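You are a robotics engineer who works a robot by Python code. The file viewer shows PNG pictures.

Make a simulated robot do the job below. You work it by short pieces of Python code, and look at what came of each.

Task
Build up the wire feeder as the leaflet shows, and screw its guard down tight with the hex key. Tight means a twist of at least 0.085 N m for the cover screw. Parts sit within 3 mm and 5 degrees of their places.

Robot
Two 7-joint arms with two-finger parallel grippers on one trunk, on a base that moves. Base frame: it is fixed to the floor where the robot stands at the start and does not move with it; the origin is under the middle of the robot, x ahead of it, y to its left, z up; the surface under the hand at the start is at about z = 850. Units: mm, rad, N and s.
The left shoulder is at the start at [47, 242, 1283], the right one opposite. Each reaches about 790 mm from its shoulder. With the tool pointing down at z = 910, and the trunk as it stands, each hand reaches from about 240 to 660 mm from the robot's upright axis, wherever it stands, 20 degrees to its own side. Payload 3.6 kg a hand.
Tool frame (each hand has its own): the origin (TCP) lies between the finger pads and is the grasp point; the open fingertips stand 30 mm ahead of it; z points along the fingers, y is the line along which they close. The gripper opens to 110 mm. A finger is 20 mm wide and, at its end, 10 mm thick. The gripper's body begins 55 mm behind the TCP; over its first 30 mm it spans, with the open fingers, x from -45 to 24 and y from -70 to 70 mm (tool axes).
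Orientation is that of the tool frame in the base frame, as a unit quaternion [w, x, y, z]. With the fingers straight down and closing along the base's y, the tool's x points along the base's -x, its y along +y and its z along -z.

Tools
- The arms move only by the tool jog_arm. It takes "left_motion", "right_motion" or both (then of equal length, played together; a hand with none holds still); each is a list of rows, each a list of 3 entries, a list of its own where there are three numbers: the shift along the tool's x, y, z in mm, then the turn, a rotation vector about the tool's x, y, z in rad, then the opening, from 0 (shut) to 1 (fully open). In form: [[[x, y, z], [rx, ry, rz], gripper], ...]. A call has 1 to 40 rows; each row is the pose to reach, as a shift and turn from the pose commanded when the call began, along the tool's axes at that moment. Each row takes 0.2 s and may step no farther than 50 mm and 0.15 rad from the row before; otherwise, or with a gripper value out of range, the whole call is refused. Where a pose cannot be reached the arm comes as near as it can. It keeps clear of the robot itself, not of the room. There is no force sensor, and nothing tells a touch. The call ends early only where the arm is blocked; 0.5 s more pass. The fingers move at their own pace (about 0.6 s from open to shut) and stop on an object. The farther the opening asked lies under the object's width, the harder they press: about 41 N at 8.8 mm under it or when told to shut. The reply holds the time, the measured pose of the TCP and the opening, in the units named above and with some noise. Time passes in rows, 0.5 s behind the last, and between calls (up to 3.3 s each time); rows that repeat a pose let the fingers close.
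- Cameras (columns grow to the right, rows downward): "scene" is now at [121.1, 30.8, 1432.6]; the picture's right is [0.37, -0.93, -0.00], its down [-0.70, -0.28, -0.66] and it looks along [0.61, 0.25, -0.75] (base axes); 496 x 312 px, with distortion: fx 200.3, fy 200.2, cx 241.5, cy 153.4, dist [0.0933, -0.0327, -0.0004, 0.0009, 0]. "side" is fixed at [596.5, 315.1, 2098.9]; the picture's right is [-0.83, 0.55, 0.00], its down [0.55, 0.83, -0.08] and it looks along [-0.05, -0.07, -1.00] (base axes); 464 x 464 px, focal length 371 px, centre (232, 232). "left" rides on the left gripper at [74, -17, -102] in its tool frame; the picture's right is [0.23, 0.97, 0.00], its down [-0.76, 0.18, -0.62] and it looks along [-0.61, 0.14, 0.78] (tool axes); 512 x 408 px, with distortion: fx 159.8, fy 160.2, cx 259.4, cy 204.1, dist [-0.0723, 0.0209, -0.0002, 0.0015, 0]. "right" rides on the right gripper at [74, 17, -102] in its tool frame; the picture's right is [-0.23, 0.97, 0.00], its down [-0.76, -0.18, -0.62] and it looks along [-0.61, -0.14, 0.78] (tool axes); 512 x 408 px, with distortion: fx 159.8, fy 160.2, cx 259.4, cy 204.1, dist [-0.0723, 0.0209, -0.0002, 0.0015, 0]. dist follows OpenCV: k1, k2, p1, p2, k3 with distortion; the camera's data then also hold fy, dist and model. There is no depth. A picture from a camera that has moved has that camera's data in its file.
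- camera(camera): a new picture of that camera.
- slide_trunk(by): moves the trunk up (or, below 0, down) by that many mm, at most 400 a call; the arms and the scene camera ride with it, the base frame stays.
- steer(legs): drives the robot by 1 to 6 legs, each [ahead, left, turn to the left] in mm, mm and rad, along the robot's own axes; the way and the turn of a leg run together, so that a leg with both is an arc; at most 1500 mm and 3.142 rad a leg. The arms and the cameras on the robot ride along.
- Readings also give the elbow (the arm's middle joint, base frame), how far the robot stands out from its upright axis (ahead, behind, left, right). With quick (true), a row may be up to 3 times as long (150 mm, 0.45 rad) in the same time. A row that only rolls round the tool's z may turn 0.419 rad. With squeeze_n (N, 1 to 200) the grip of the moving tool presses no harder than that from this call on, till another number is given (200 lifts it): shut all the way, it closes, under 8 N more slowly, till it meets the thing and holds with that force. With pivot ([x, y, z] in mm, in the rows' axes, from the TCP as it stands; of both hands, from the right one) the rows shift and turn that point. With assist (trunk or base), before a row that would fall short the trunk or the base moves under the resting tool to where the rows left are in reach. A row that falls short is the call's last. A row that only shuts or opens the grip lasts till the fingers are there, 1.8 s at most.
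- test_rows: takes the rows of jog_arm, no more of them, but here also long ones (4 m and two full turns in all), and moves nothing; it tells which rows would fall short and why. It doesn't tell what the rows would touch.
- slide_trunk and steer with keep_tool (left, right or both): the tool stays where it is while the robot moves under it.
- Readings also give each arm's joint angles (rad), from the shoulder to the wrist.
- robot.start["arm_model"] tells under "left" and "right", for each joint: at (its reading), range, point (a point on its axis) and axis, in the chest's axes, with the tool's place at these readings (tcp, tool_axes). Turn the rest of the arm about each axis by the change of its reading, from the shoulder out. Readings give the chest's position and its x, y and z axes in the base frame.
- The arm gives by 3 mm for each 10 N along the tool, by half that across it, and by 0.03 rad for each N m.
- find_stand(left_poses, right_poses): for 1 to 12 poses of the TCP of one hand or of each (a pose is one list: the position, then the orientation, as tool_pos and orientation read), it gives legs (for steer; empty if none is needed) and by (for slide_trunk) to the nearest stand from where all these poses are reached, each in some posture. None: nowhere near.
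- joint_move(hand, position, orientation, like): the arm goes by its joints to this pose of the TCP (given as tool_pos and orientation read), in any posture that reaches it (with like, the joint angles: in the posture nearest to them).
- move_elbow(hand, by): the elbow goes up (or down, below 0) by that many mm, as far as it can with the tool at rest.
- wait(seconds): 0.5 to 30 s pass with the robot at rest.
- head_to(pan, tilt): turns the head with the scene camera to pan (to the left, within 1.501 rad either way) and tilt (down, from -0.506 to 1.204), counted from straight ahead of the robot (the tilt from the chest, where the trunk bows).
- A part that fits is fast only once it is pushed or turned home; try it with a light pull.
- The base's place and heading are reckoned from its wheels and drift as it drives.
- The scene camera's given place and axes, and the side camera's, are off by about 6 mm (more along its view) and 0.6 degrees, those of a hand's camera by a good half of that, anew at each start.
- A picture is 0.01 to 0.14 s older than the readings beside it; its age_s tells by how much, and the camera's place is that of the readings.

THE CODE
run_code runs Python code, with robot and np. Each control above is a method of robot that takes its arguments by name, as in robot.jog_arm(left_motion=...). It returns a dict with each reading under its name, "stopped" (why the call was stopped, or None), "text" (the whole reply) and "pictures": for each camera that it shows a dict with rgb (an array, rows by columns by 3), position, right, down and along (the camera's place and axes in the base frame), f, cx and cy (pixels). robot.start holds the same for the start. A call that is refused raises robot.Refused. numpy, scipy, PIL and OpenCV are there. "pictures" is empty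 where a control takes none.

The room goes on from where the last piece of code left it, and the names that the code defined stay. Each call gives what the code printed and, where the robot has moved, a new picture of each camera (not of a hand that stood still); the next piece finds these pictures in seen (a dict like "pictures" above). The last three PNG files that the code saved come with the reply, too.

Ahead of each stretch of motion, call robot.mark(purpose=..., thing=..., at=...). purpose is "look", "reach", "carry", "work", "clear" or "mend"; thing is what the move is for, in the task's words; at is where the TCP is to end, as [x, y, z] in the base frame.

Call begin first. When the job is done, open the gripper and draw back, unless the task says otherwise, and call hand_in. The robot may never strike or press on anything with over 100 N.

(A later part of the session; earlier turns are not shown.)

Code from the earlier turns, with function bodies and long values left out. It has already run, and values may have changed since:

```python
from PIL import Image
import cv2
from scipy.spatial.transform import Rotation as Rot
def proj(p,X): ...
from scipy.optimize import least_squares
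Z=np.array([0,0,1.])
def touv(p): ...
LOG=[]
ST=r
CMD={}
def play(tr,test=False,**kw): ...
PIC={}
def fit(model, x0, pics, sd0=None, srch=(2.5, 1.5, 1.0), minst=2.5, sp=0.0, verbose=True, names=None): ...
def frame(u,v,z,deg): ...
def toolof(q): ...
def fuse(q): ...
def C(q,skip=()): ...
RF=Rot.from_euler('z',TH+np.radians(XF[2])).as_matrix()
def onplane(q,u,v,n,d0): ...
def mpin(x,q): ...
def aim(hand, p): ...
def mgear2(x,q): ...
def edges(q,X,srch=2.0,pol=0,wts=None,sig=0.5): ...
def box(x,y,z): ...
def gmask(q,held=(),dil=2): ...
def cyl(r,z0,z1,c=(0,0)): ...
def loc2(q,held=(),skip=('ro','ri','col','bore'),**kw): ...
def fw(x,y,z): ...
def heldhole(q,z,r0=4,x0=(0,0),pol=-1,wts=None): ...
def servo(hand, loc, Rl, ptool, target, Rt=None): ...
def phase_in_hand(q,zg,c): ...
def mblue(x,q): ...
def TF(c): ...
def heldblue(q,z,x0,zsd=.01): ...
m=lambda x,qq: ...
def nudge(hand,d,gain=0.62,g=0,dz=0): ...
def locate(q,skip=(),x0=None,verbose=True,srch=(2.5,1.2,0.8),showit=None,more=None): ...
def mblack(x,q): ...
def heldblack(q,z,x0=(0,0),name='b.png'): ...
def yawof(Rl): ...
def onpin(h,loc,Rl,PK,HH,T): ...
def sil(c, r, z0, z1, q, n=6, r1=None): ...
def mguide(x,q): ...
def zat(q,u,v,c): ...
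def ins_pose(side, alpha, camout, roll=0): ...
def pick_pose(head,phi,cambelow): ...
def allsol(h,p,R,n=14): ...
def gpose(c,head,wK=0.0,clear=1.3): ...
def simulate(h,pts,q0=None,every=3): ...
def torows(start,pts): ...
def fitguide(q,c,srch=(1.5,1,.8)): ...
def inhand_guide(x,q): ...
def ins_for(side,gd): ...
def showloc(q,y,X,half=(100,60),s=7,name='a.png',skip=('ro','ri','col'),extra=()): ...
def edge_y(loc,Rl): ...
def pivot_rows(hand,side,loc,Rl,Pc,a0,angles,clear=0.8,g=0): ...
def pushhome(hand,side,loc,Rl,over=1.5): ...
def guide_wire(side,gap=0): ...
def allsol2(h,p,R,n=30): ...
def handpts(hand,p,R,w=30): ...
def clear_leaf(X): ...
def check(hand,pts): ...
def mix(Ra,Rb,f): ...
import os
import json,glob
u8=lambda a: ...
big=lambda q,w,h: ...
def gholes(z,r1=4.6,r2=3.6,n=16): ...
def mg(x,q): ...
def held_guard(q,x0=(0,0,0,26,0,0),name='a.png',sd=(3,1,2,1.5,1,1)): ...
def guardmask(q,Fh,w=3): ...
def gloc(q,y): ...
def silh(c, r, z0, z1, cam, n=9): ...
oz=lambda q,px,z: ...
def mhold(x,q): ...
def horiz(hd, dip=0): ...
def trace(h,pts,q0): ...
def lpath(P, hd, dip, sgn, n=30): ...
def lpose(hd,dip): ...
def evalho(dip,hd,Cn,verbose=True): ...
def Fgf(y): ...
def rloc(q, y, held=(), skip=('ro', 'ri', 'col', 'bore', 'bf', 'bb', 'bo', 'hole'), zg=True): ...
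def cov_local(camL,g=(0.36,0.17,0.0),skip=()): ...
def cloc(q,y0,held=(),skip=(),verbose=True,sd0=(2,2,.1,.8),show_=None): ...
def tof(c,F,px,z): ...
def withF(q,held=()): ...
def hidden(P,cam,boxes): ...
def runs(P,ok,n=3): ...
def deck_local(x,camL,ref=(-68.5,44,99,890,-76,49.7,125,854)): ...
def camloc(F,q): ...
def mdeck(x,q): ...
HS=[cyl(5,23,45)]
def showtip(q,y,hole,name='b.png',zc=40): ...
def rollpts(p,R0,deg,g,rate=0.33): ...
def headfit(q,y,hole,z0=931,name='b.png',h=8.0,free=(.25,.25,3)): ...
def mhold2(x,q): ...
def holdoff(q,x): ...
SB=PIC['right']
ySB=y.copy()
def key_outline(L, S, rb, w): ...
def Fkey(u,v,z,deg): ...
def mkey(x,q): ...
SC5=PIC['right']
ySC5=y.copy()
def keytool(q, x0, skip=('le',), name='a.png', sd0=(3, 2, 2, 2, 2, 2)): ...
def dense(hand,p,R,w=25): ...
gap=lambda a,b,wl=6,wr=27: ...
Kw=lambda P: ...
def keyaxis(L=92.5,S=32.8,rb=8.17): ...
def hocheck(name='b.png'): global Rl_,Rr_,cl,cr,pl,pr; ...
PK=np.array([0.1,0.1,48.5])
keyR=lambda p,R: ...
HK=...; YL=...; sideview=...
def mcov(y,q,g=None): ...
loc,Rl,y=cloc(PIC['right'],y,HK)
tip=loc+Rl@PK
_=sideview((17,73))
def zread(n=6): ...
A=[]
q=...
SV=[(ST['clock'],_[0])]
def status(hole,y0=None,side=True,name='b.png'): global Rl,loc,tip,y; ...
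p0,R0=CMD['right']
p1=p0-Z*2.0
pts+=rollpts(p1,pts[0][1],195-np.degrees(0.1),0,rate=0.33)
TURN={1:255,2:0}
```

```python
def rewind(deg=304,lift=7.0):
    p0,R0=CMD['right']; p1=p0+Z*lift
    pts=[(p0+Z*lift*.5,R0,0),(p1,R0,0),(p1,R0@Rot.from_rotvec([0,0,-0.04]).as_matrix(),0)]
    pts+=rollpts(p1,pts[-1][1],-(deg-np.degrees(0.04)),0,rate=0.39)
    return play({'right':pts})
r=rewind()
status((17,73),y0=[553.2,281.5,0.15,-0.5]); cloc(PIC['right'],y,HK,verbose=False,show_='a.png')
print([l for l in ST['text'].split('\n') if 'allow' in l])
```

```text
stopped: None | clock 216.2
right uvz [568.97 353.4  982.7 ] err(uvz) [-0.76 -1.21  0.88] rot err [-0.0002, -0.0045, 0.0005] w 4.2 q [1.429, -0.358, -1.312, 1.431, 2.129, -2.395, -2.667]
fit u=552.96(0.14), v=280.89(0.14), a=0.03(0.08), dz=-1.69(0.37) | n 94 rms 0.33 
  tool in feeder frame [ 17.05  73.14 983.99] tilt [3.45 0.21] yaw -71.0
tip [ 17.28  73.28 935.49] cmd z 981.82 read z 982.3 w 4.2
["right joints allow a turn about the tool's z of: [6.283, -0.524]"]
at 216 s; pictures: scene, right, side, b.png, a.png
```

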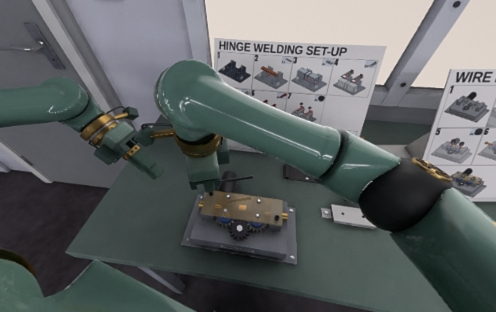

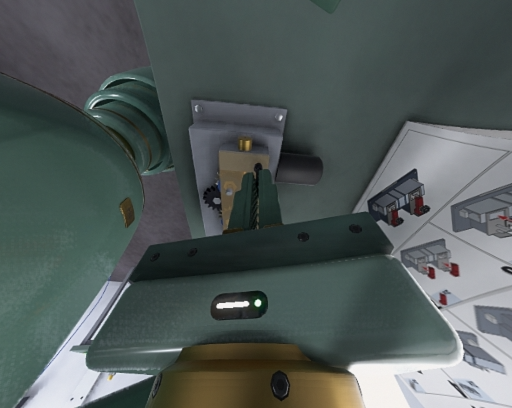

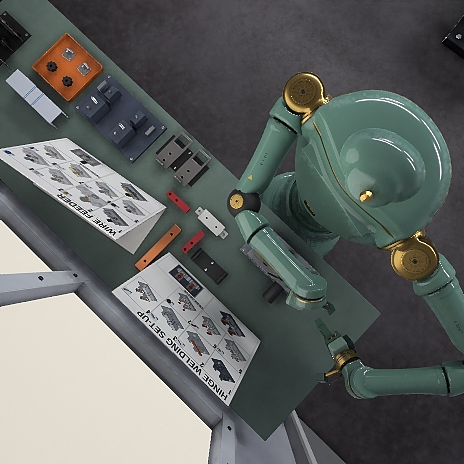

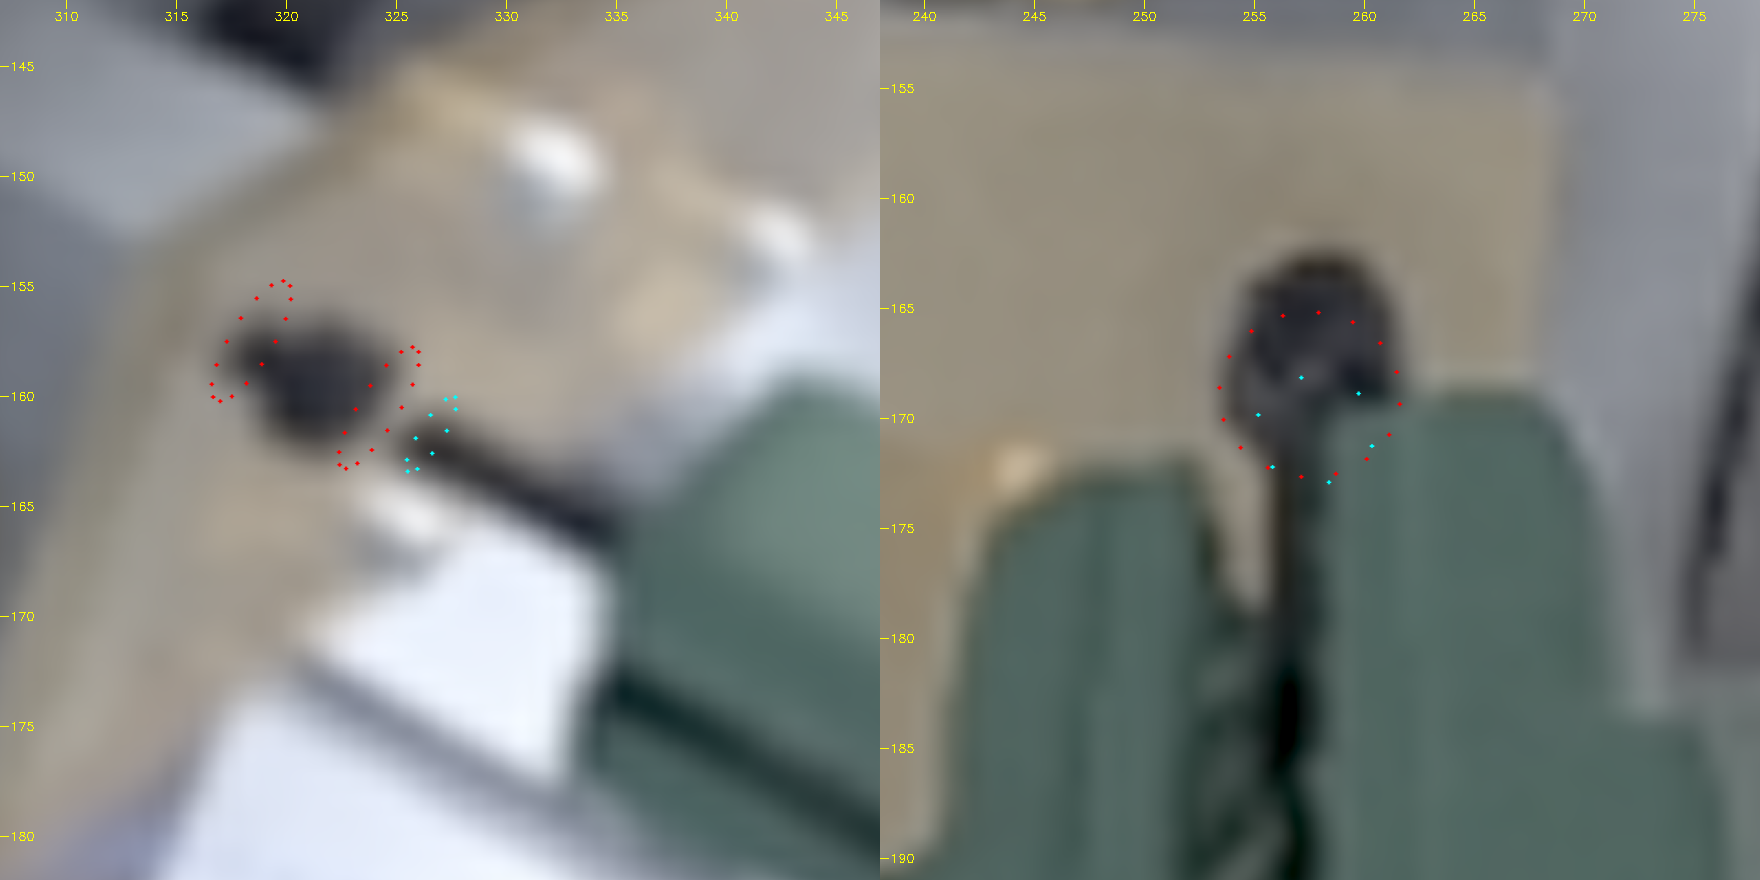

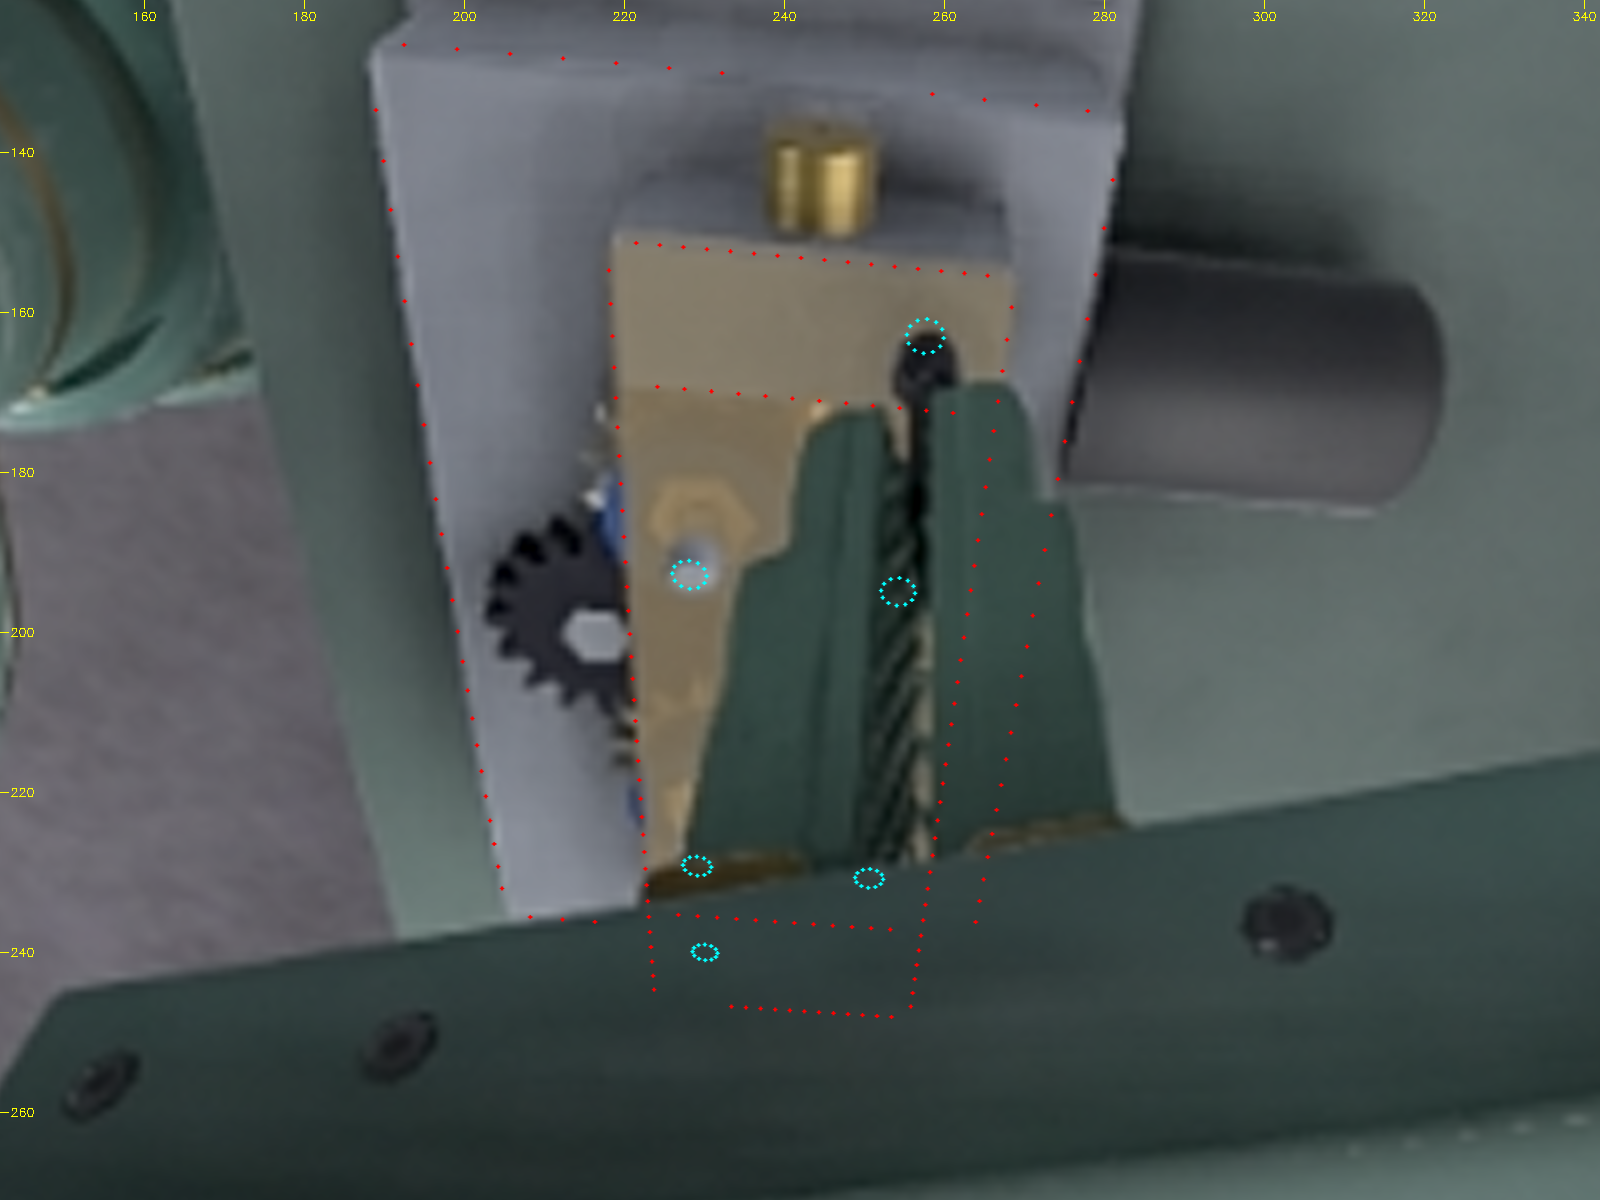

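```python
fs=sorted(glob.glob('pics/*_left.json'),key=lambda s:int(os.path.basename(s).split('_')[0]))
print(fs[-34:]); print(open(fs[-1]).read()[:700])
from scipy.ndimage import gaussian_filter
def cover(c,P,x0,y0,w,h,ss=8):
    m=np.zeros((h*ss,w*ss),np.uint8); pp=(proj(c,P)-[x0,y0]+.5)*ss-.5
    cv2.fillConvexPoly(m,cv2.convexHull(np.round(pp*16).astype(np.int32)),255,cv2.LINE_AA,4); return m/255.
def headside(q,hole,keytip=None,x0=None,hfix=None,name=None,R=7,yl=None,sg=None):
    c=C(q); c['mask']=gmask(q)
    if yl is None: yl=fit(mcov,YL,[c],sd0=(2,2,.1,.8),srch=(2,1.2,.8),verbose=False)
    F=frame(yl[0],yl[1],yl[3],yl[2]); cc=proj(c,F([hole[0],hole[1],926]))[0]; X0,Y0=int(cc[0])-R,int(cc[1])-R; W=2*R+1
    I=np.asarray(q['rgb'],float)[Y0:Y0+W,X0:X0+W].mean(2); yy,xx=np.mgrid[:W,:W]
    def rend(x):
        zt,zb,dx,dy,s=x[:5]; h=np.array(hole)
        f=lambda P:cover(c,F(P),X0-dx,Y0-dy,W,W)
        a=np.maximum(f(cyl(4.5,zb,zt,h)),f(cyl(2.5,921,max(zb,921.01),h))); b=f(cyl(2.5,916,921,h))*(1-a)
        k=f(cyl(2.7,keytip,keytip+17,h))*(1-a) if keytip else 0*a
        return [gaussian_filter(m,s*8).reshape(W,8,W,8).mean((1,3)) for m in(a,b,k)]
    m0=rend([931,925,0,0,.7]); wgt=(gaussian_filter(m0[0],1.3)>0.03)*1.0
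    def res(x,full=False):
        if hfix: x=np.r_[x[0],x[0]-hfix,x[2:]]
        a,b,k=rend(x); A=np.stack([1+0*a,xx-R,yy-R,a,b,k],-1).reshape(-1,6); w=wgt.ravel()
        co=np.linalg.lstsq(A*w[:,None],I.ravel()*w,rcond=None)[0]; M=(A@co).reshape(W,W)
        return M if full else np.r_[((M-I)*wgt).ravel()/5,(x[4]-.7)/.3,x[2]/1.,x[3]/1.]
    so=least_squares(res,[931,925,0,0,.7] if x0 is None else x0,diff_step=None,x_scale=[1,1,.5,.5,.2],jac=lambda x:np.array([(res(x+e)-res(x-e))/(2*e.sum()) for e in np.diag([.15,.15,.1,.1,.05])]).T,loss='soft_l1',max_nfev=20)
    x=so.x.copy()
    if hfix: x[1]=x[0]-hfix
    print('top %.2f bottom %.2f shift %.2f %.2f blur %.2f'%tuple(x),'rms',round(float(np.sqrt((res(so.x)**2).sum()/wgt.sum())*5),1))
    if name: M=res(so.x,True); Image.fromarray(u8(np.kron(np.c_[I,M,128+3*(I-M)*wgt],np.ones((30,30))))).save(name)
    return x,yl
x_,yl_=headside(SV[-1][1],(17,73),keytip=935,name='a.png')
```

```text
['pics/651_left.json', 'pics/652_left.json', 'pics/653_left.json', 'pics/654_left.json', 'pics/659_left.json', 'pics/660_left.json', 'pics/661_left.json', 'pics/662_left.json', 'pics/663_left.json', 'pics/669_left.json', 'pics/670_left.json', 'pics/671_left.json', 'pics/672_left.json', 'pics/673_left.json', 'pics/679_left.json', 'pics/680_left.json', 'pics/681_left.json', 'pics/682_left.json', 'pics/683_left.json', 'pics/697_left.json', 'pics/698_left.json', 'pics/699_left.json', 'pics/700_left.json', 'pics/701_left.json', 'pics/708_left.json', 'pics/709_left.json', 'pics/710_left.json', 'pics/711_left.json', 'pics/712_left.json', 'pics/718_left.json', 'pics/719_left.json', 'pics/720_left.json', 'pics/721_left.json', 'pics/722_left.json']
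{"position": [555.5, 710.9, 1003.9], "right": [0.2026, -0.6968, 0.6881], "down": [-0.7475, 0.3438, 0.5683], "along": [-0.6325, -0.6296, -0.4511], "f": 159.8, "cx": 259.4, "cy": 204.1, "fy": 160.2, "dist": [-0.0723, 0.0209, -0.0002, 0.0015, 0], "model": "radial", "age_s": 0.026}
top 930.18 bottom 925.32 shift -0.29 0.46 blur 0.79 rms 8.7
at 216 s; pictures: a.png
```

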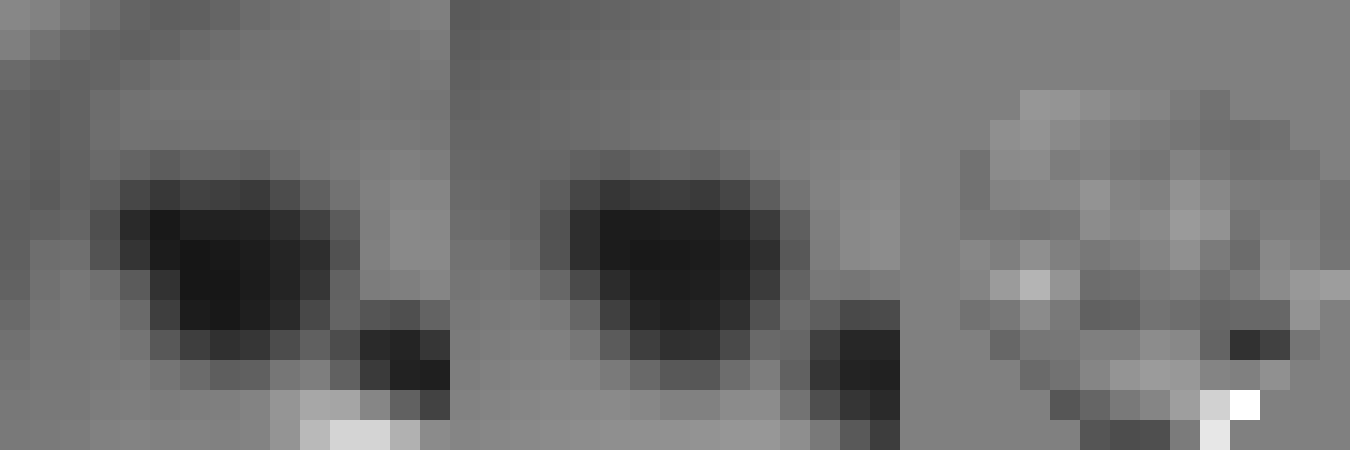

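```python
def loadq(ids,like):
    q=dict(like); q.pop('_sp',None); q['rgb']=np.mean([np.asarray(Image.open(f'pics/{i}_left.png').convert('RGB'),np.float32) for i in ids],0); return q
Q0=loadq([659,660,661,662],SV[-1][1])
for h in(None,5.0):
    print('before key'); headside(Q0,(17,73),keytip=938,hfix=h,yl=yl_)
    print('now'); headside(SV[-1][1],(17,73),keytip=935,hfix=h,yl=yl_)
print('right camera, screw 1 before key')
headside(SB,(17,73),yl=cloc(SB,ySB,HS,verbose=False)[2],R=9,name='a.png')
headside(SC5,(17,73),yl=cloc(SC5,ySC5,[],verbose=False)[2],R=9,name='b.png')
print('screw 2 before key')
for l in LOG[-8:]:
    if l.get('cam')=='right' and abs(l['tag']-209.0)<.2: QS2=l
headside(QS2,(-17,-73),yl=cloc(QS2,[552.2,281,.1,-.5],HK,verbose=False)[2],R=9,name='c.png')
```

```text
before key
top 930.42 bottom 925.67 shift -0.02 0.59 blur 0.76 rms 6.6
now
top 930.18 bottom 925.32 shift -0.29 0.46 blur 0.79 rms 8.7
before key
top 930.47 bottom 925.47 shift -0.01 0.59 blur 0.75 rms 6.6
now
top 930.22 bottom 925.22 shift -0.29 0.47 blur 0.80 rms 8.7
right camera, screw 1 before key
top 931.59 bottom 925.65 shift 0.55 -0.01 blur 0.38 rms 6.5
top 931.53 bottom 925.28 shift 0.04 -0.49 blur 0.32 rms 8.5
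screw 2 before key
top 931.68 bottom 925.54 shift -0.51 -0.17 blur 0.47 rms 7.8
at 216 s; pictures: a.png, b.png, c.png
```

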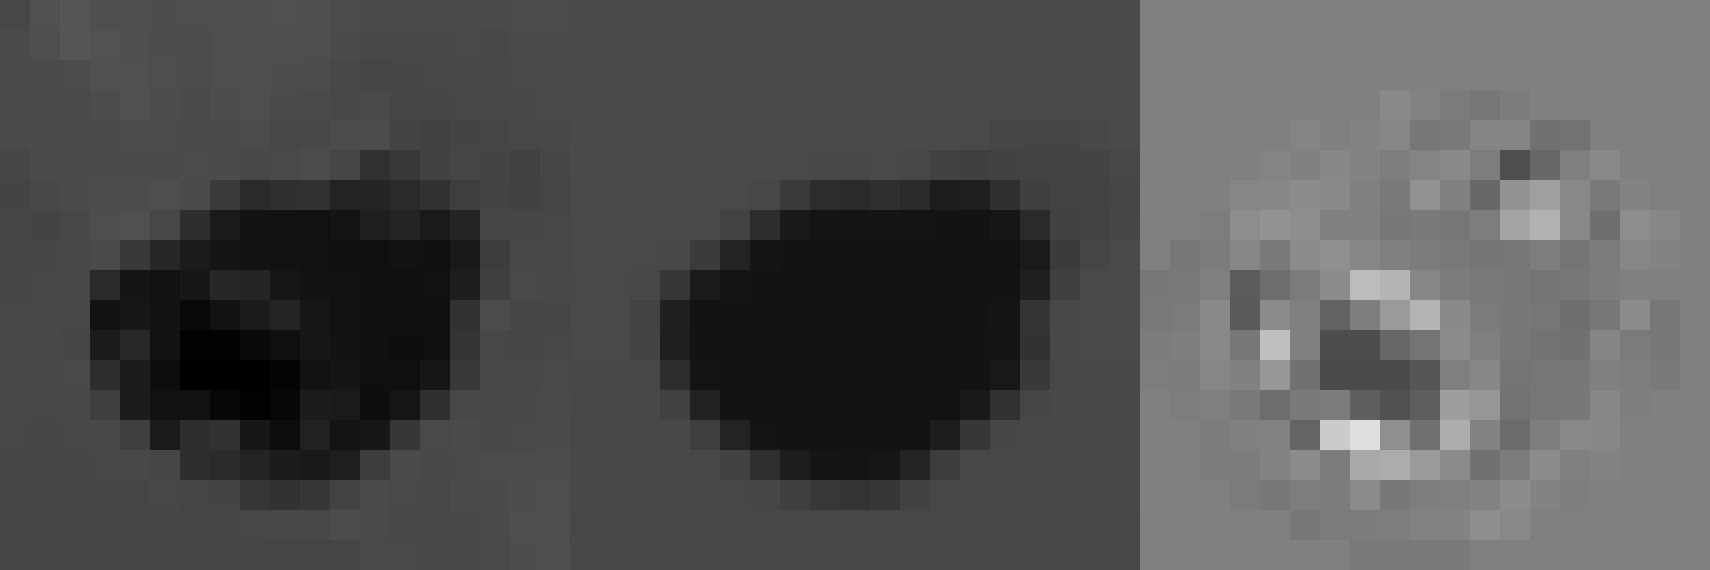

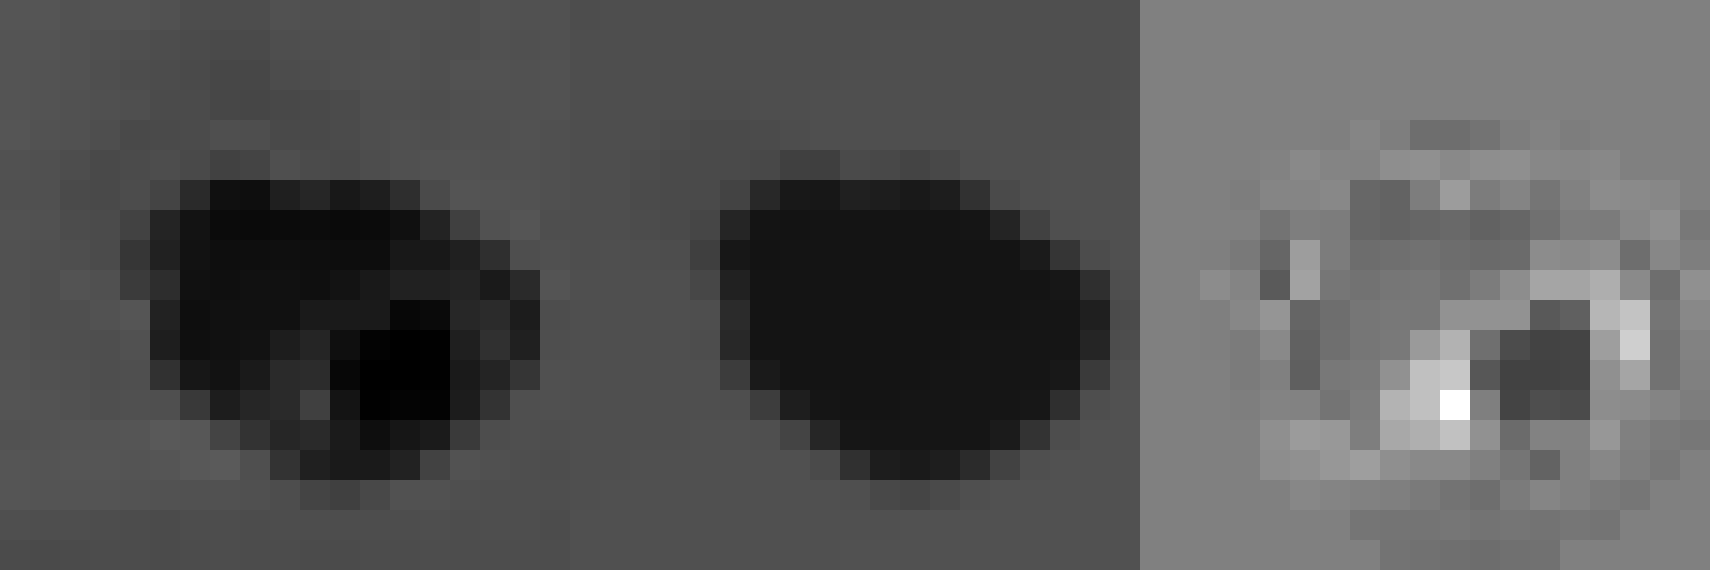

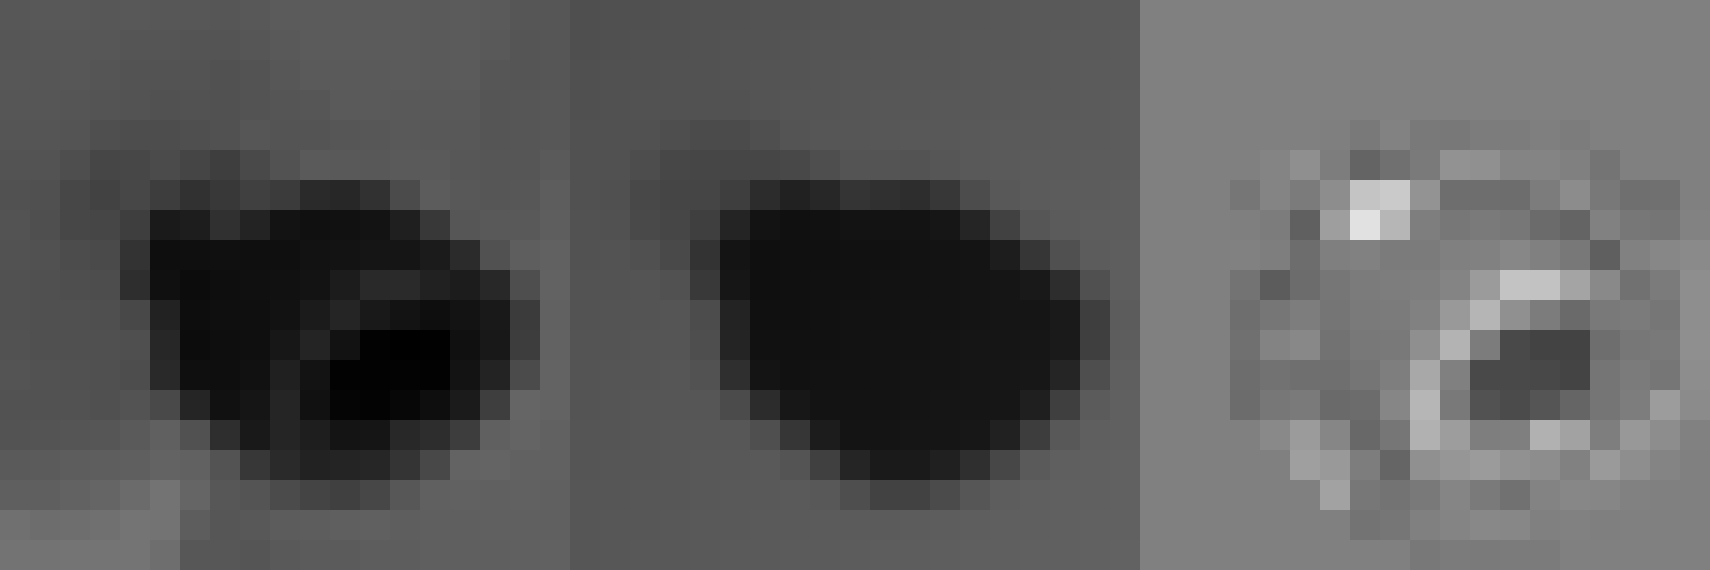

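```python
def stroke(hole,zc,deg=304,gain=0.6,slow=14,rate=0.36):
    p0,R0=CMD['right']; e=np.array(hole)-tip[:2]; e=np.where(np.abs(e)>.15,e*gain,0); p1=p0+RF@np.r_[e,0]; p1[2]=zc
    mid=p1.copy(); mid[2]=p0[2]+(zc-p0[2])*.4; m2=p1.copy(); m2[2]=p0[2]+(zc-p0[2])*.75
    Rr=lambda a:R0@Rot.from_rotvec([0,0,np.radians(a)]).as_matrix()
    pts=[(mid,R0,0),(m2,R0,0),(p1,R0,0),(p1,Rr(slow*.4),0),(p1,Rr(slow),0)]
    if deg>slow: pts+=rollpts(p1,Rr(slow),deg-slow,0,rate=rate)
    return play({'right':pts})
r=stroke((17,73),974.2); TURN[1]+=300
YE=[552.8,282.4,0.1,-0.4]; YS=[553,281.2,0.1,-1]
status((17,73),y0=YE)
```

```text
stopped: None | clock 220.8
right uvz [569.22 355.39 974.8 ] err(uvz) [-0.35  0.95  0.6 ] rot err [0.0041, 0.0059, -0.0002] w 4.2 q [2.004, -0.351, -1.817, 1.431, 2.33, -1.517, 2.183]
fit u=552.26(0.05), v=282.70(0.08), a=0.13(0.05), dz=-0.27(0.12) | n 140 rms 0.19 
  tool in feeder frame [ 17.08  72.66 975.41] tilt [-4.39  4.9 ] yaw -15.23
tip [ 16.8   73.02 926.91] cmd z 974.2 read z 975.14 w 4.2
at 221 s; pictures: scene, right, side, b.png
```

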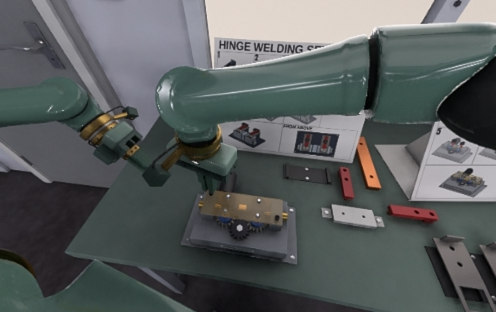

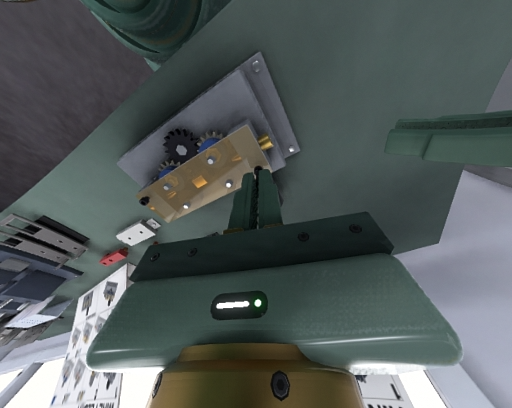

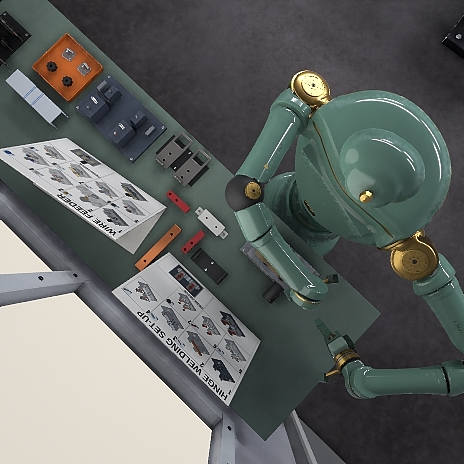

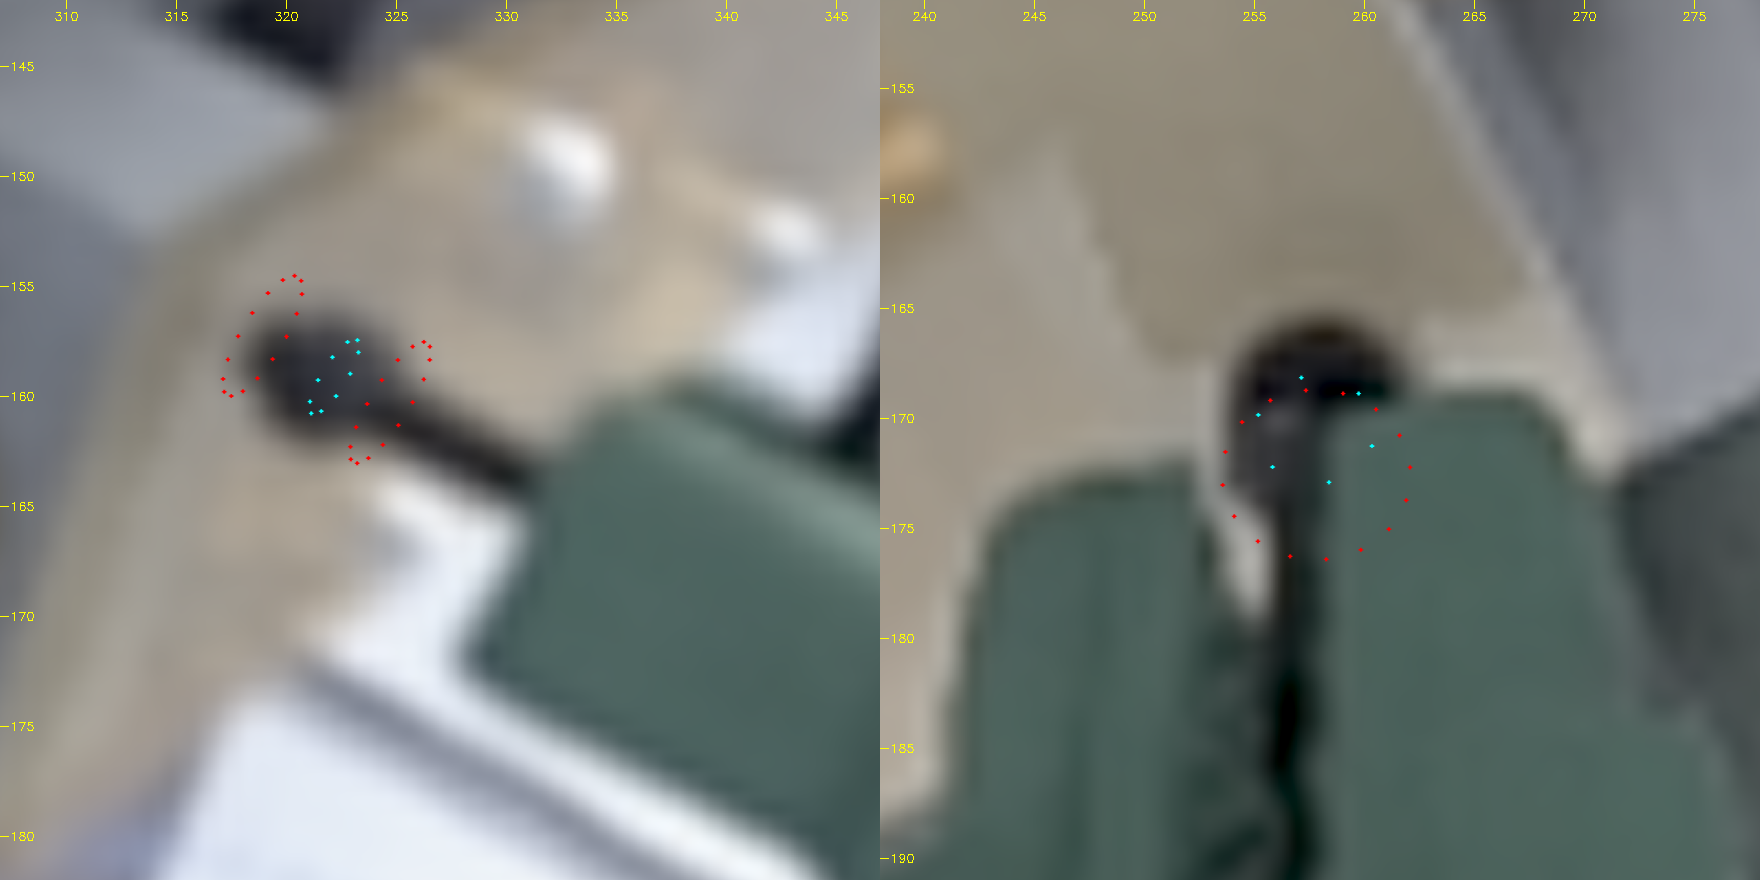

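```python
r=rewind(lift=6.5); status((17,73),y0=YS); headside(SV[-1][1],(17,73),keytip=tip[2],hfix=5,yl=yl_)
if np.linalg.norm(np.array([17,73])-tip[:2])<1.0:
    r=stroke((17,73),973.4); TURN[1]+=300
    status((17,73),y0=YE)
```

```text
stopped: None | clock 224.8
right uvz [569.19 353.45 981.8 ] err(uvz) [-0.38 -0.99  1.1 ] rot err [0.0037, 0.0025, -0.0005] w 4.2 q [1.408, -0.358, -1.3, 1.433, 2.129, -2.421, -2.656]
fit u=552.96(0.13), v=281.52(0.13), a=0.12(0.07), dz=-1.30(0.35) | n 96 rms 0.31 
  tool in feeder frame [ 16.78  72.34 983.22] tilt [-1.66  3.68] yaw -71.13
tip [ 16.77  72.65 934.72] cmd z 980.7 read z 981.92 w 4.2
top 929.67 bottom 924.67 shift -0.31 0.23 blur 0.82 rms 12.7
stopped: None | clock 229.5
right uvz [569.81 353.92 974.6 ] err(uvz) [ 0.1  -0.73  1.2 ] rot err [-0.0039, 0.0061, -0.0042] w 4.2 q [2.035, -0.365, -1.843, 1.424, 2.361, -1.487, 2.161]
fit u=552.94(0.06), v=281.74(0.09), a=0.21(0.06), dz=0.03(0.13) | n 140 rms 0.24 
  tool in feeder frame [ 17.11  73.17 974.55] tilt [-6.38 -2.07] yaw -15.42
tip [ 16.73  73.19 926.05] cmd z 973.4 read z 974.58 w 4.2
at 229 s; pictures: scene, side, b.png
```

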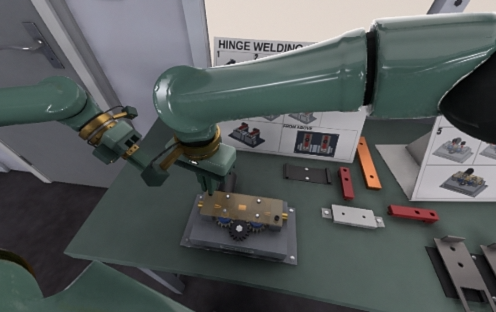

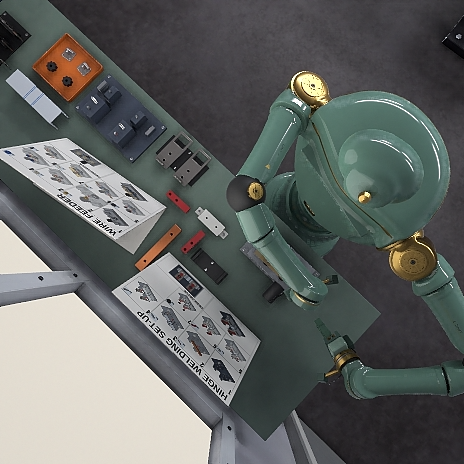

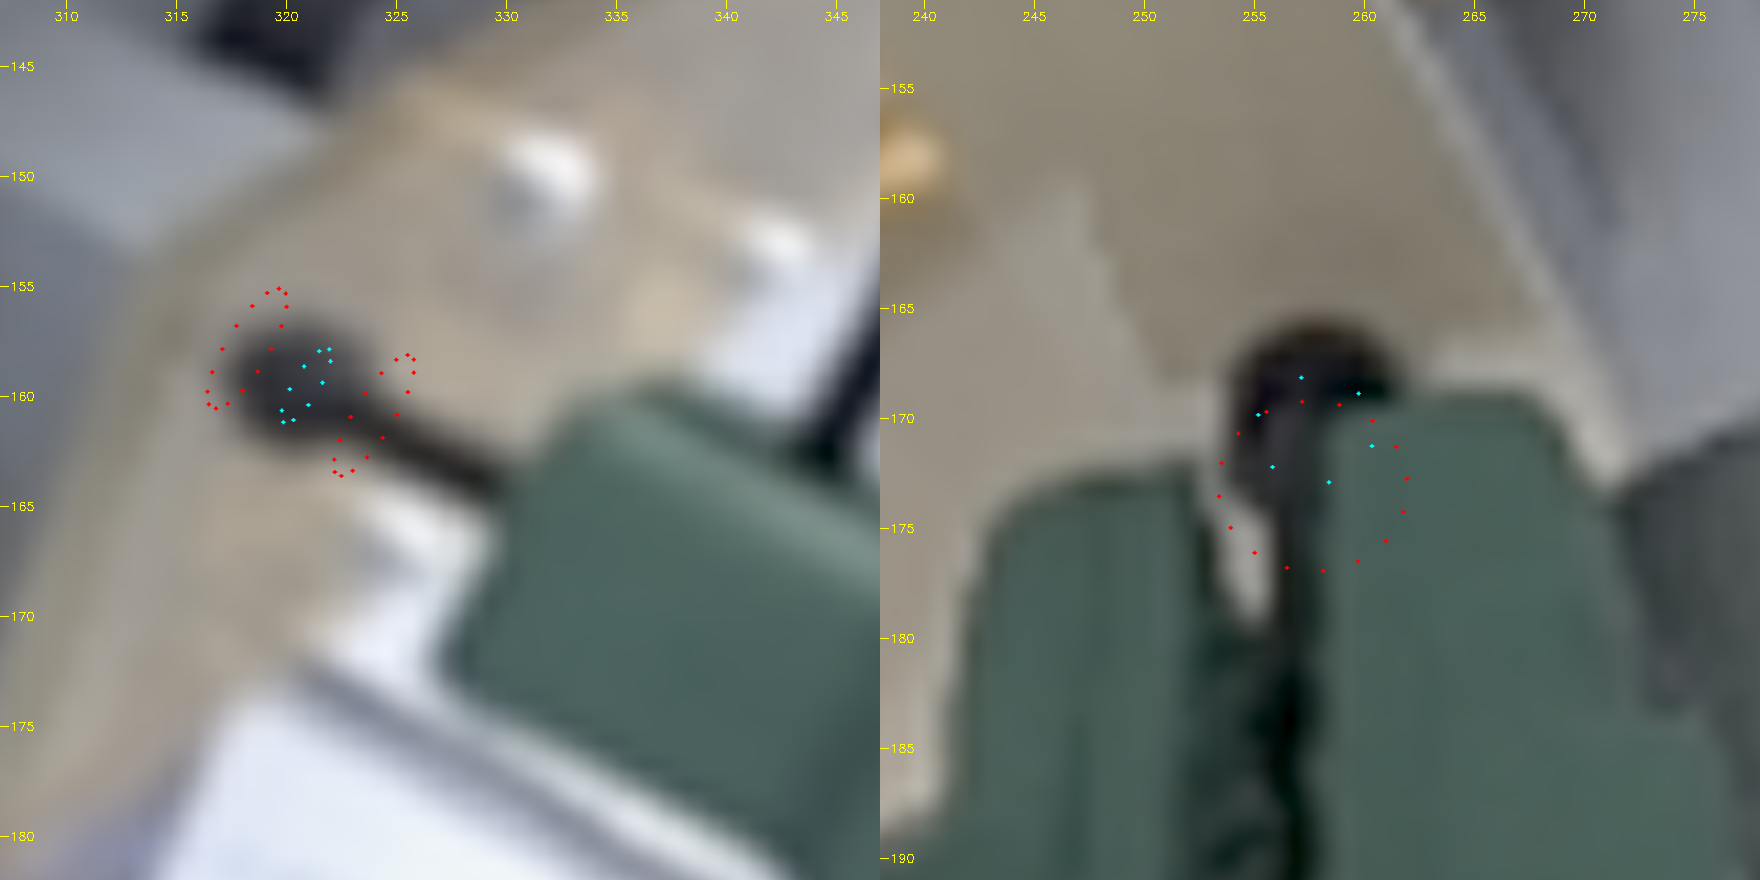

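```python
r=rewind(lift=6.5); status((17,73),y0=YS); headside(SV[-1][1],(17,73),keytip=tip[2]-1,hfix=5,x0=[929,924,-.1,.5,.8])
if np.linalg.norm(np.array([17,73])-tip[:2])<1.0:
    r=stroke((17,73),972.55); TURN[1]+=300
    status((17,73),y0=YE)
```

```text
stopped: None | clock 233.4
right uvz [570.09 355.6  981.3 ] err(uvz) [0.38 0.95 1.4 ] rot err [-0.0006, 0.0072, -0.005] w 4.2 q [1.381, -0.368, -1.279, 1.421, 2.128, -2.466, -2.637]
fit u=552.56(0.13), v=281.55(0.12), a=0.00(0.07), dz=-0.28(0.33) | n 86 rms 0.28 
  tool in feeder frame [ 18.05  73.35 981.47] tilt [-7.02  0.87] yaw -71.3
tip [ 17.77  73.52 932.97] cmd z 979.9 read z 981.2 w 4.2
top 928.36 bottom 923.36 shift -0.01 0.37 blur 0.69 rms 10.9
stopped: None | clock 238.0
right uvz [569.99 354.7  972.6 ] err(uvz) [0.74 0.37 0.05] rot err [-0.0039, 0.0061, -0.0042] w 4.2 q [2.03, -0.365, -1.838, 1.428, 2.353, -1.494, 2.171]
fit u=552.87(0.05), v=281.30(0.08), a=0.12(0.05), dz=-1.10(0.13) | n 139 rms 0.18 
  tool in feeder frame [ 17.24  73.19 973.64] tilt [-7.   -2.15] yaw -15.39
tip [ 16.83  73.21 925.14] cmd z 972.55 read z 972.54 w 4.2
at 238 s; pictures: scene, side, b.png
```

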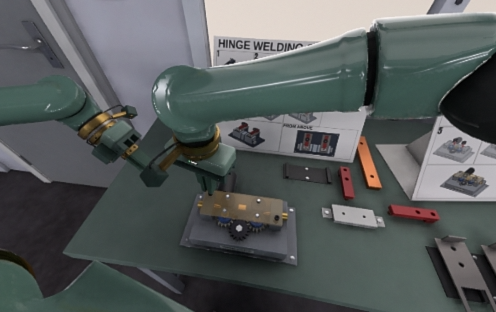

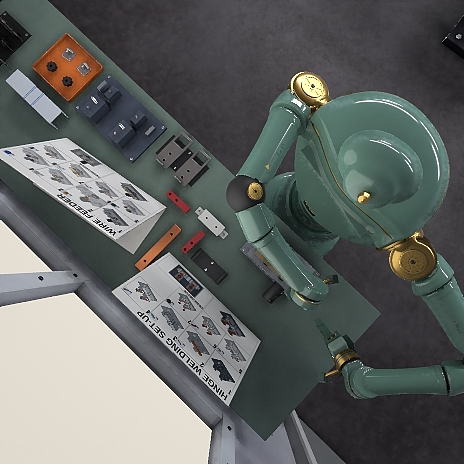

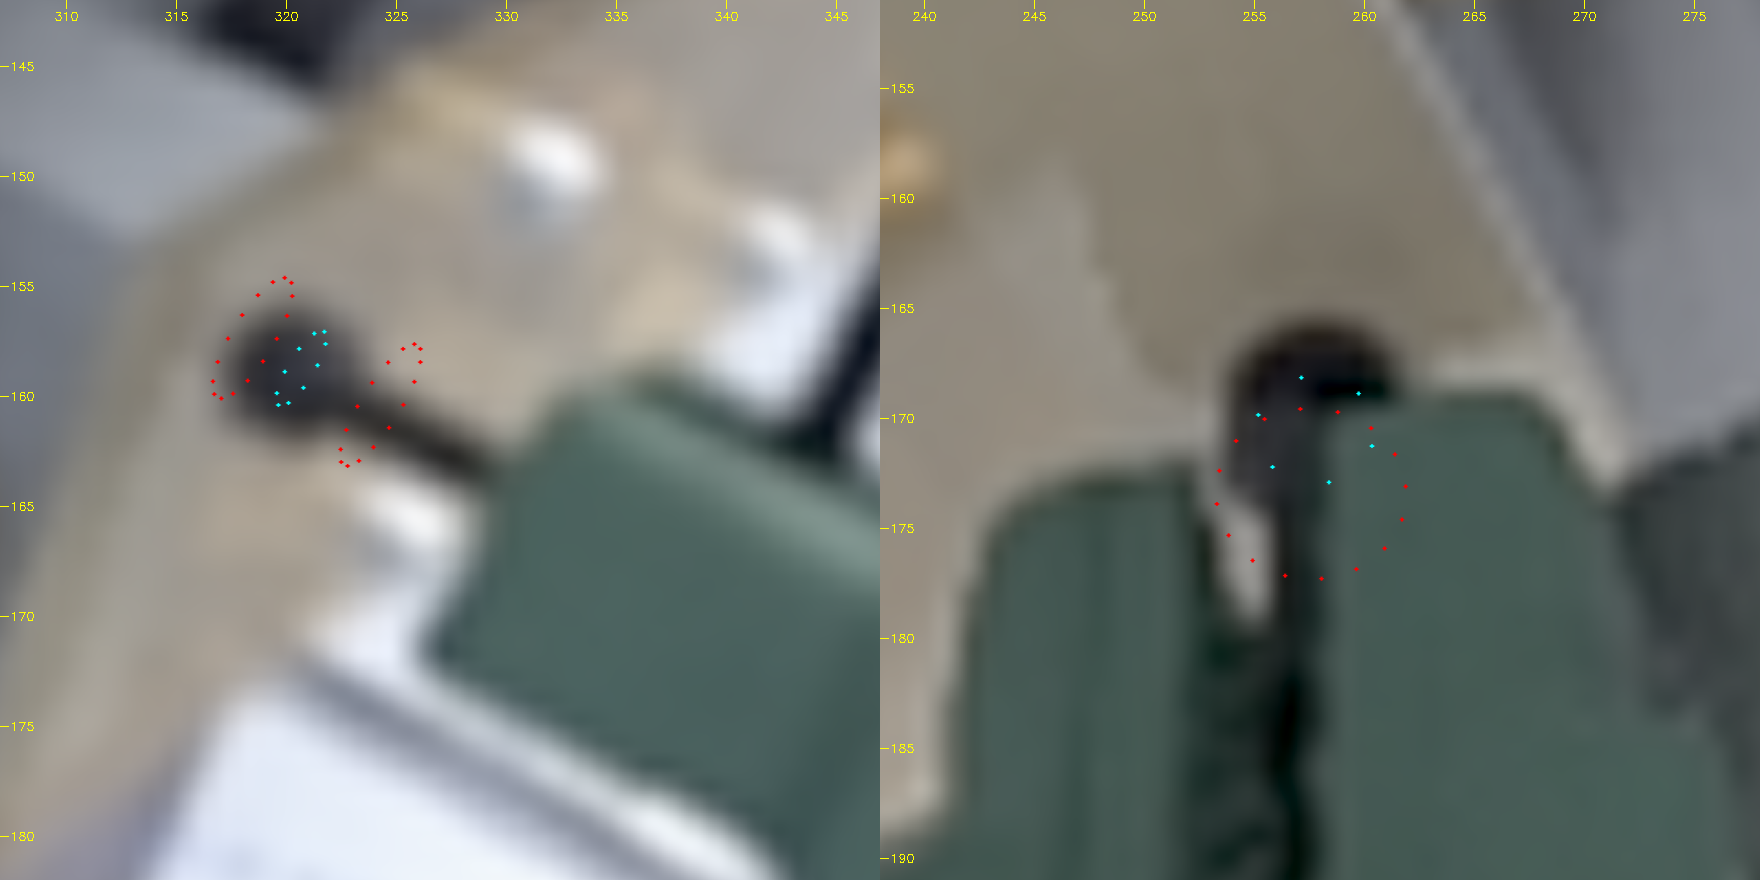

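```python
r=rewind(lift=6.5); status((17,73),y0=YS); headside(SV[-1][1],(17,73),keytip=tip[2]-1,hfix=5,x0=[928,923,-.1,.4,.75])
def stroke(hole,zc,deg=304,gain=0.6,slow=14,rate=0.36,**kw):
    p0,R0=CMD['right']; e=np.array(hole)-tip[:2]; e=np.where(np.abs(e)>.15,e*gain,0); p1=p0+RF@np.r_[e,0]; p1[2]=zc
    mid=p1.copy(); mid[2]=p0[2]+(zc-p0[2])*.4; m2=p1.copy(); m2[2]=p0[2]+(zc-p0[2])*.75
    Rr=lambda a:R0@Rot.from_rotvec([0,0,np.radians(a)]).as_matrix()
    pts=[(mid,R0,0),(m2,R0,0),(p1,R0,0),(p1,Rr(slow*.4),0),(p1,Rr(slow),0)]
    if deg>slow: pts+=rollpts(p1,Rr(slow),deg-slow,0,rate=rate)
    return play({'right':pts},**kw)
def turn(deg,rate=0.25,**kw):
    p0,R0=CMD['right']; r=play({'right':rollpts(p0,R0,deg,0,rate=rate)},**kw); return r['right_width']
if np.linalg.norm(np.array([17,73])-tip[:2])<1.0:
    r=stroke((17,73),971.9,deg=184,squeeze_n=18); TURN[1]+=180; W0=r['right_width']
    status((17,73),y0=[552.7,282,0.1,-0.5])
```

```text
stopped: None | clock 242.0
right uvz [570.85 356.25 979.7 ] err(uvz) [1.6  1.91 0.65] rot err [-0.0027, -0.0008, -0.0023] w 4.2 q [1.412, -0.361, -1.311, 1.424, 2.119, -2.405, -2.667]
fit u=553.39(0.12), v=281.95(0.12), a=0.04(0.07), dz=-0.91(0.30) | n 86 rms 0.26 
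  tool in feeder frame [ 17.49  73.83 980.27] tilt [ 0.06 -2.19] yaw -71.14
tip [ 17.55  73.85 931.77] cmd z 979.05 read z 979.36 w 4.2
top 927.58 bottom 922.58 shift -0.27 0.46 blur 0.71 rms 10.2
at 242 s; pictures: scene, right, side, b.png
```

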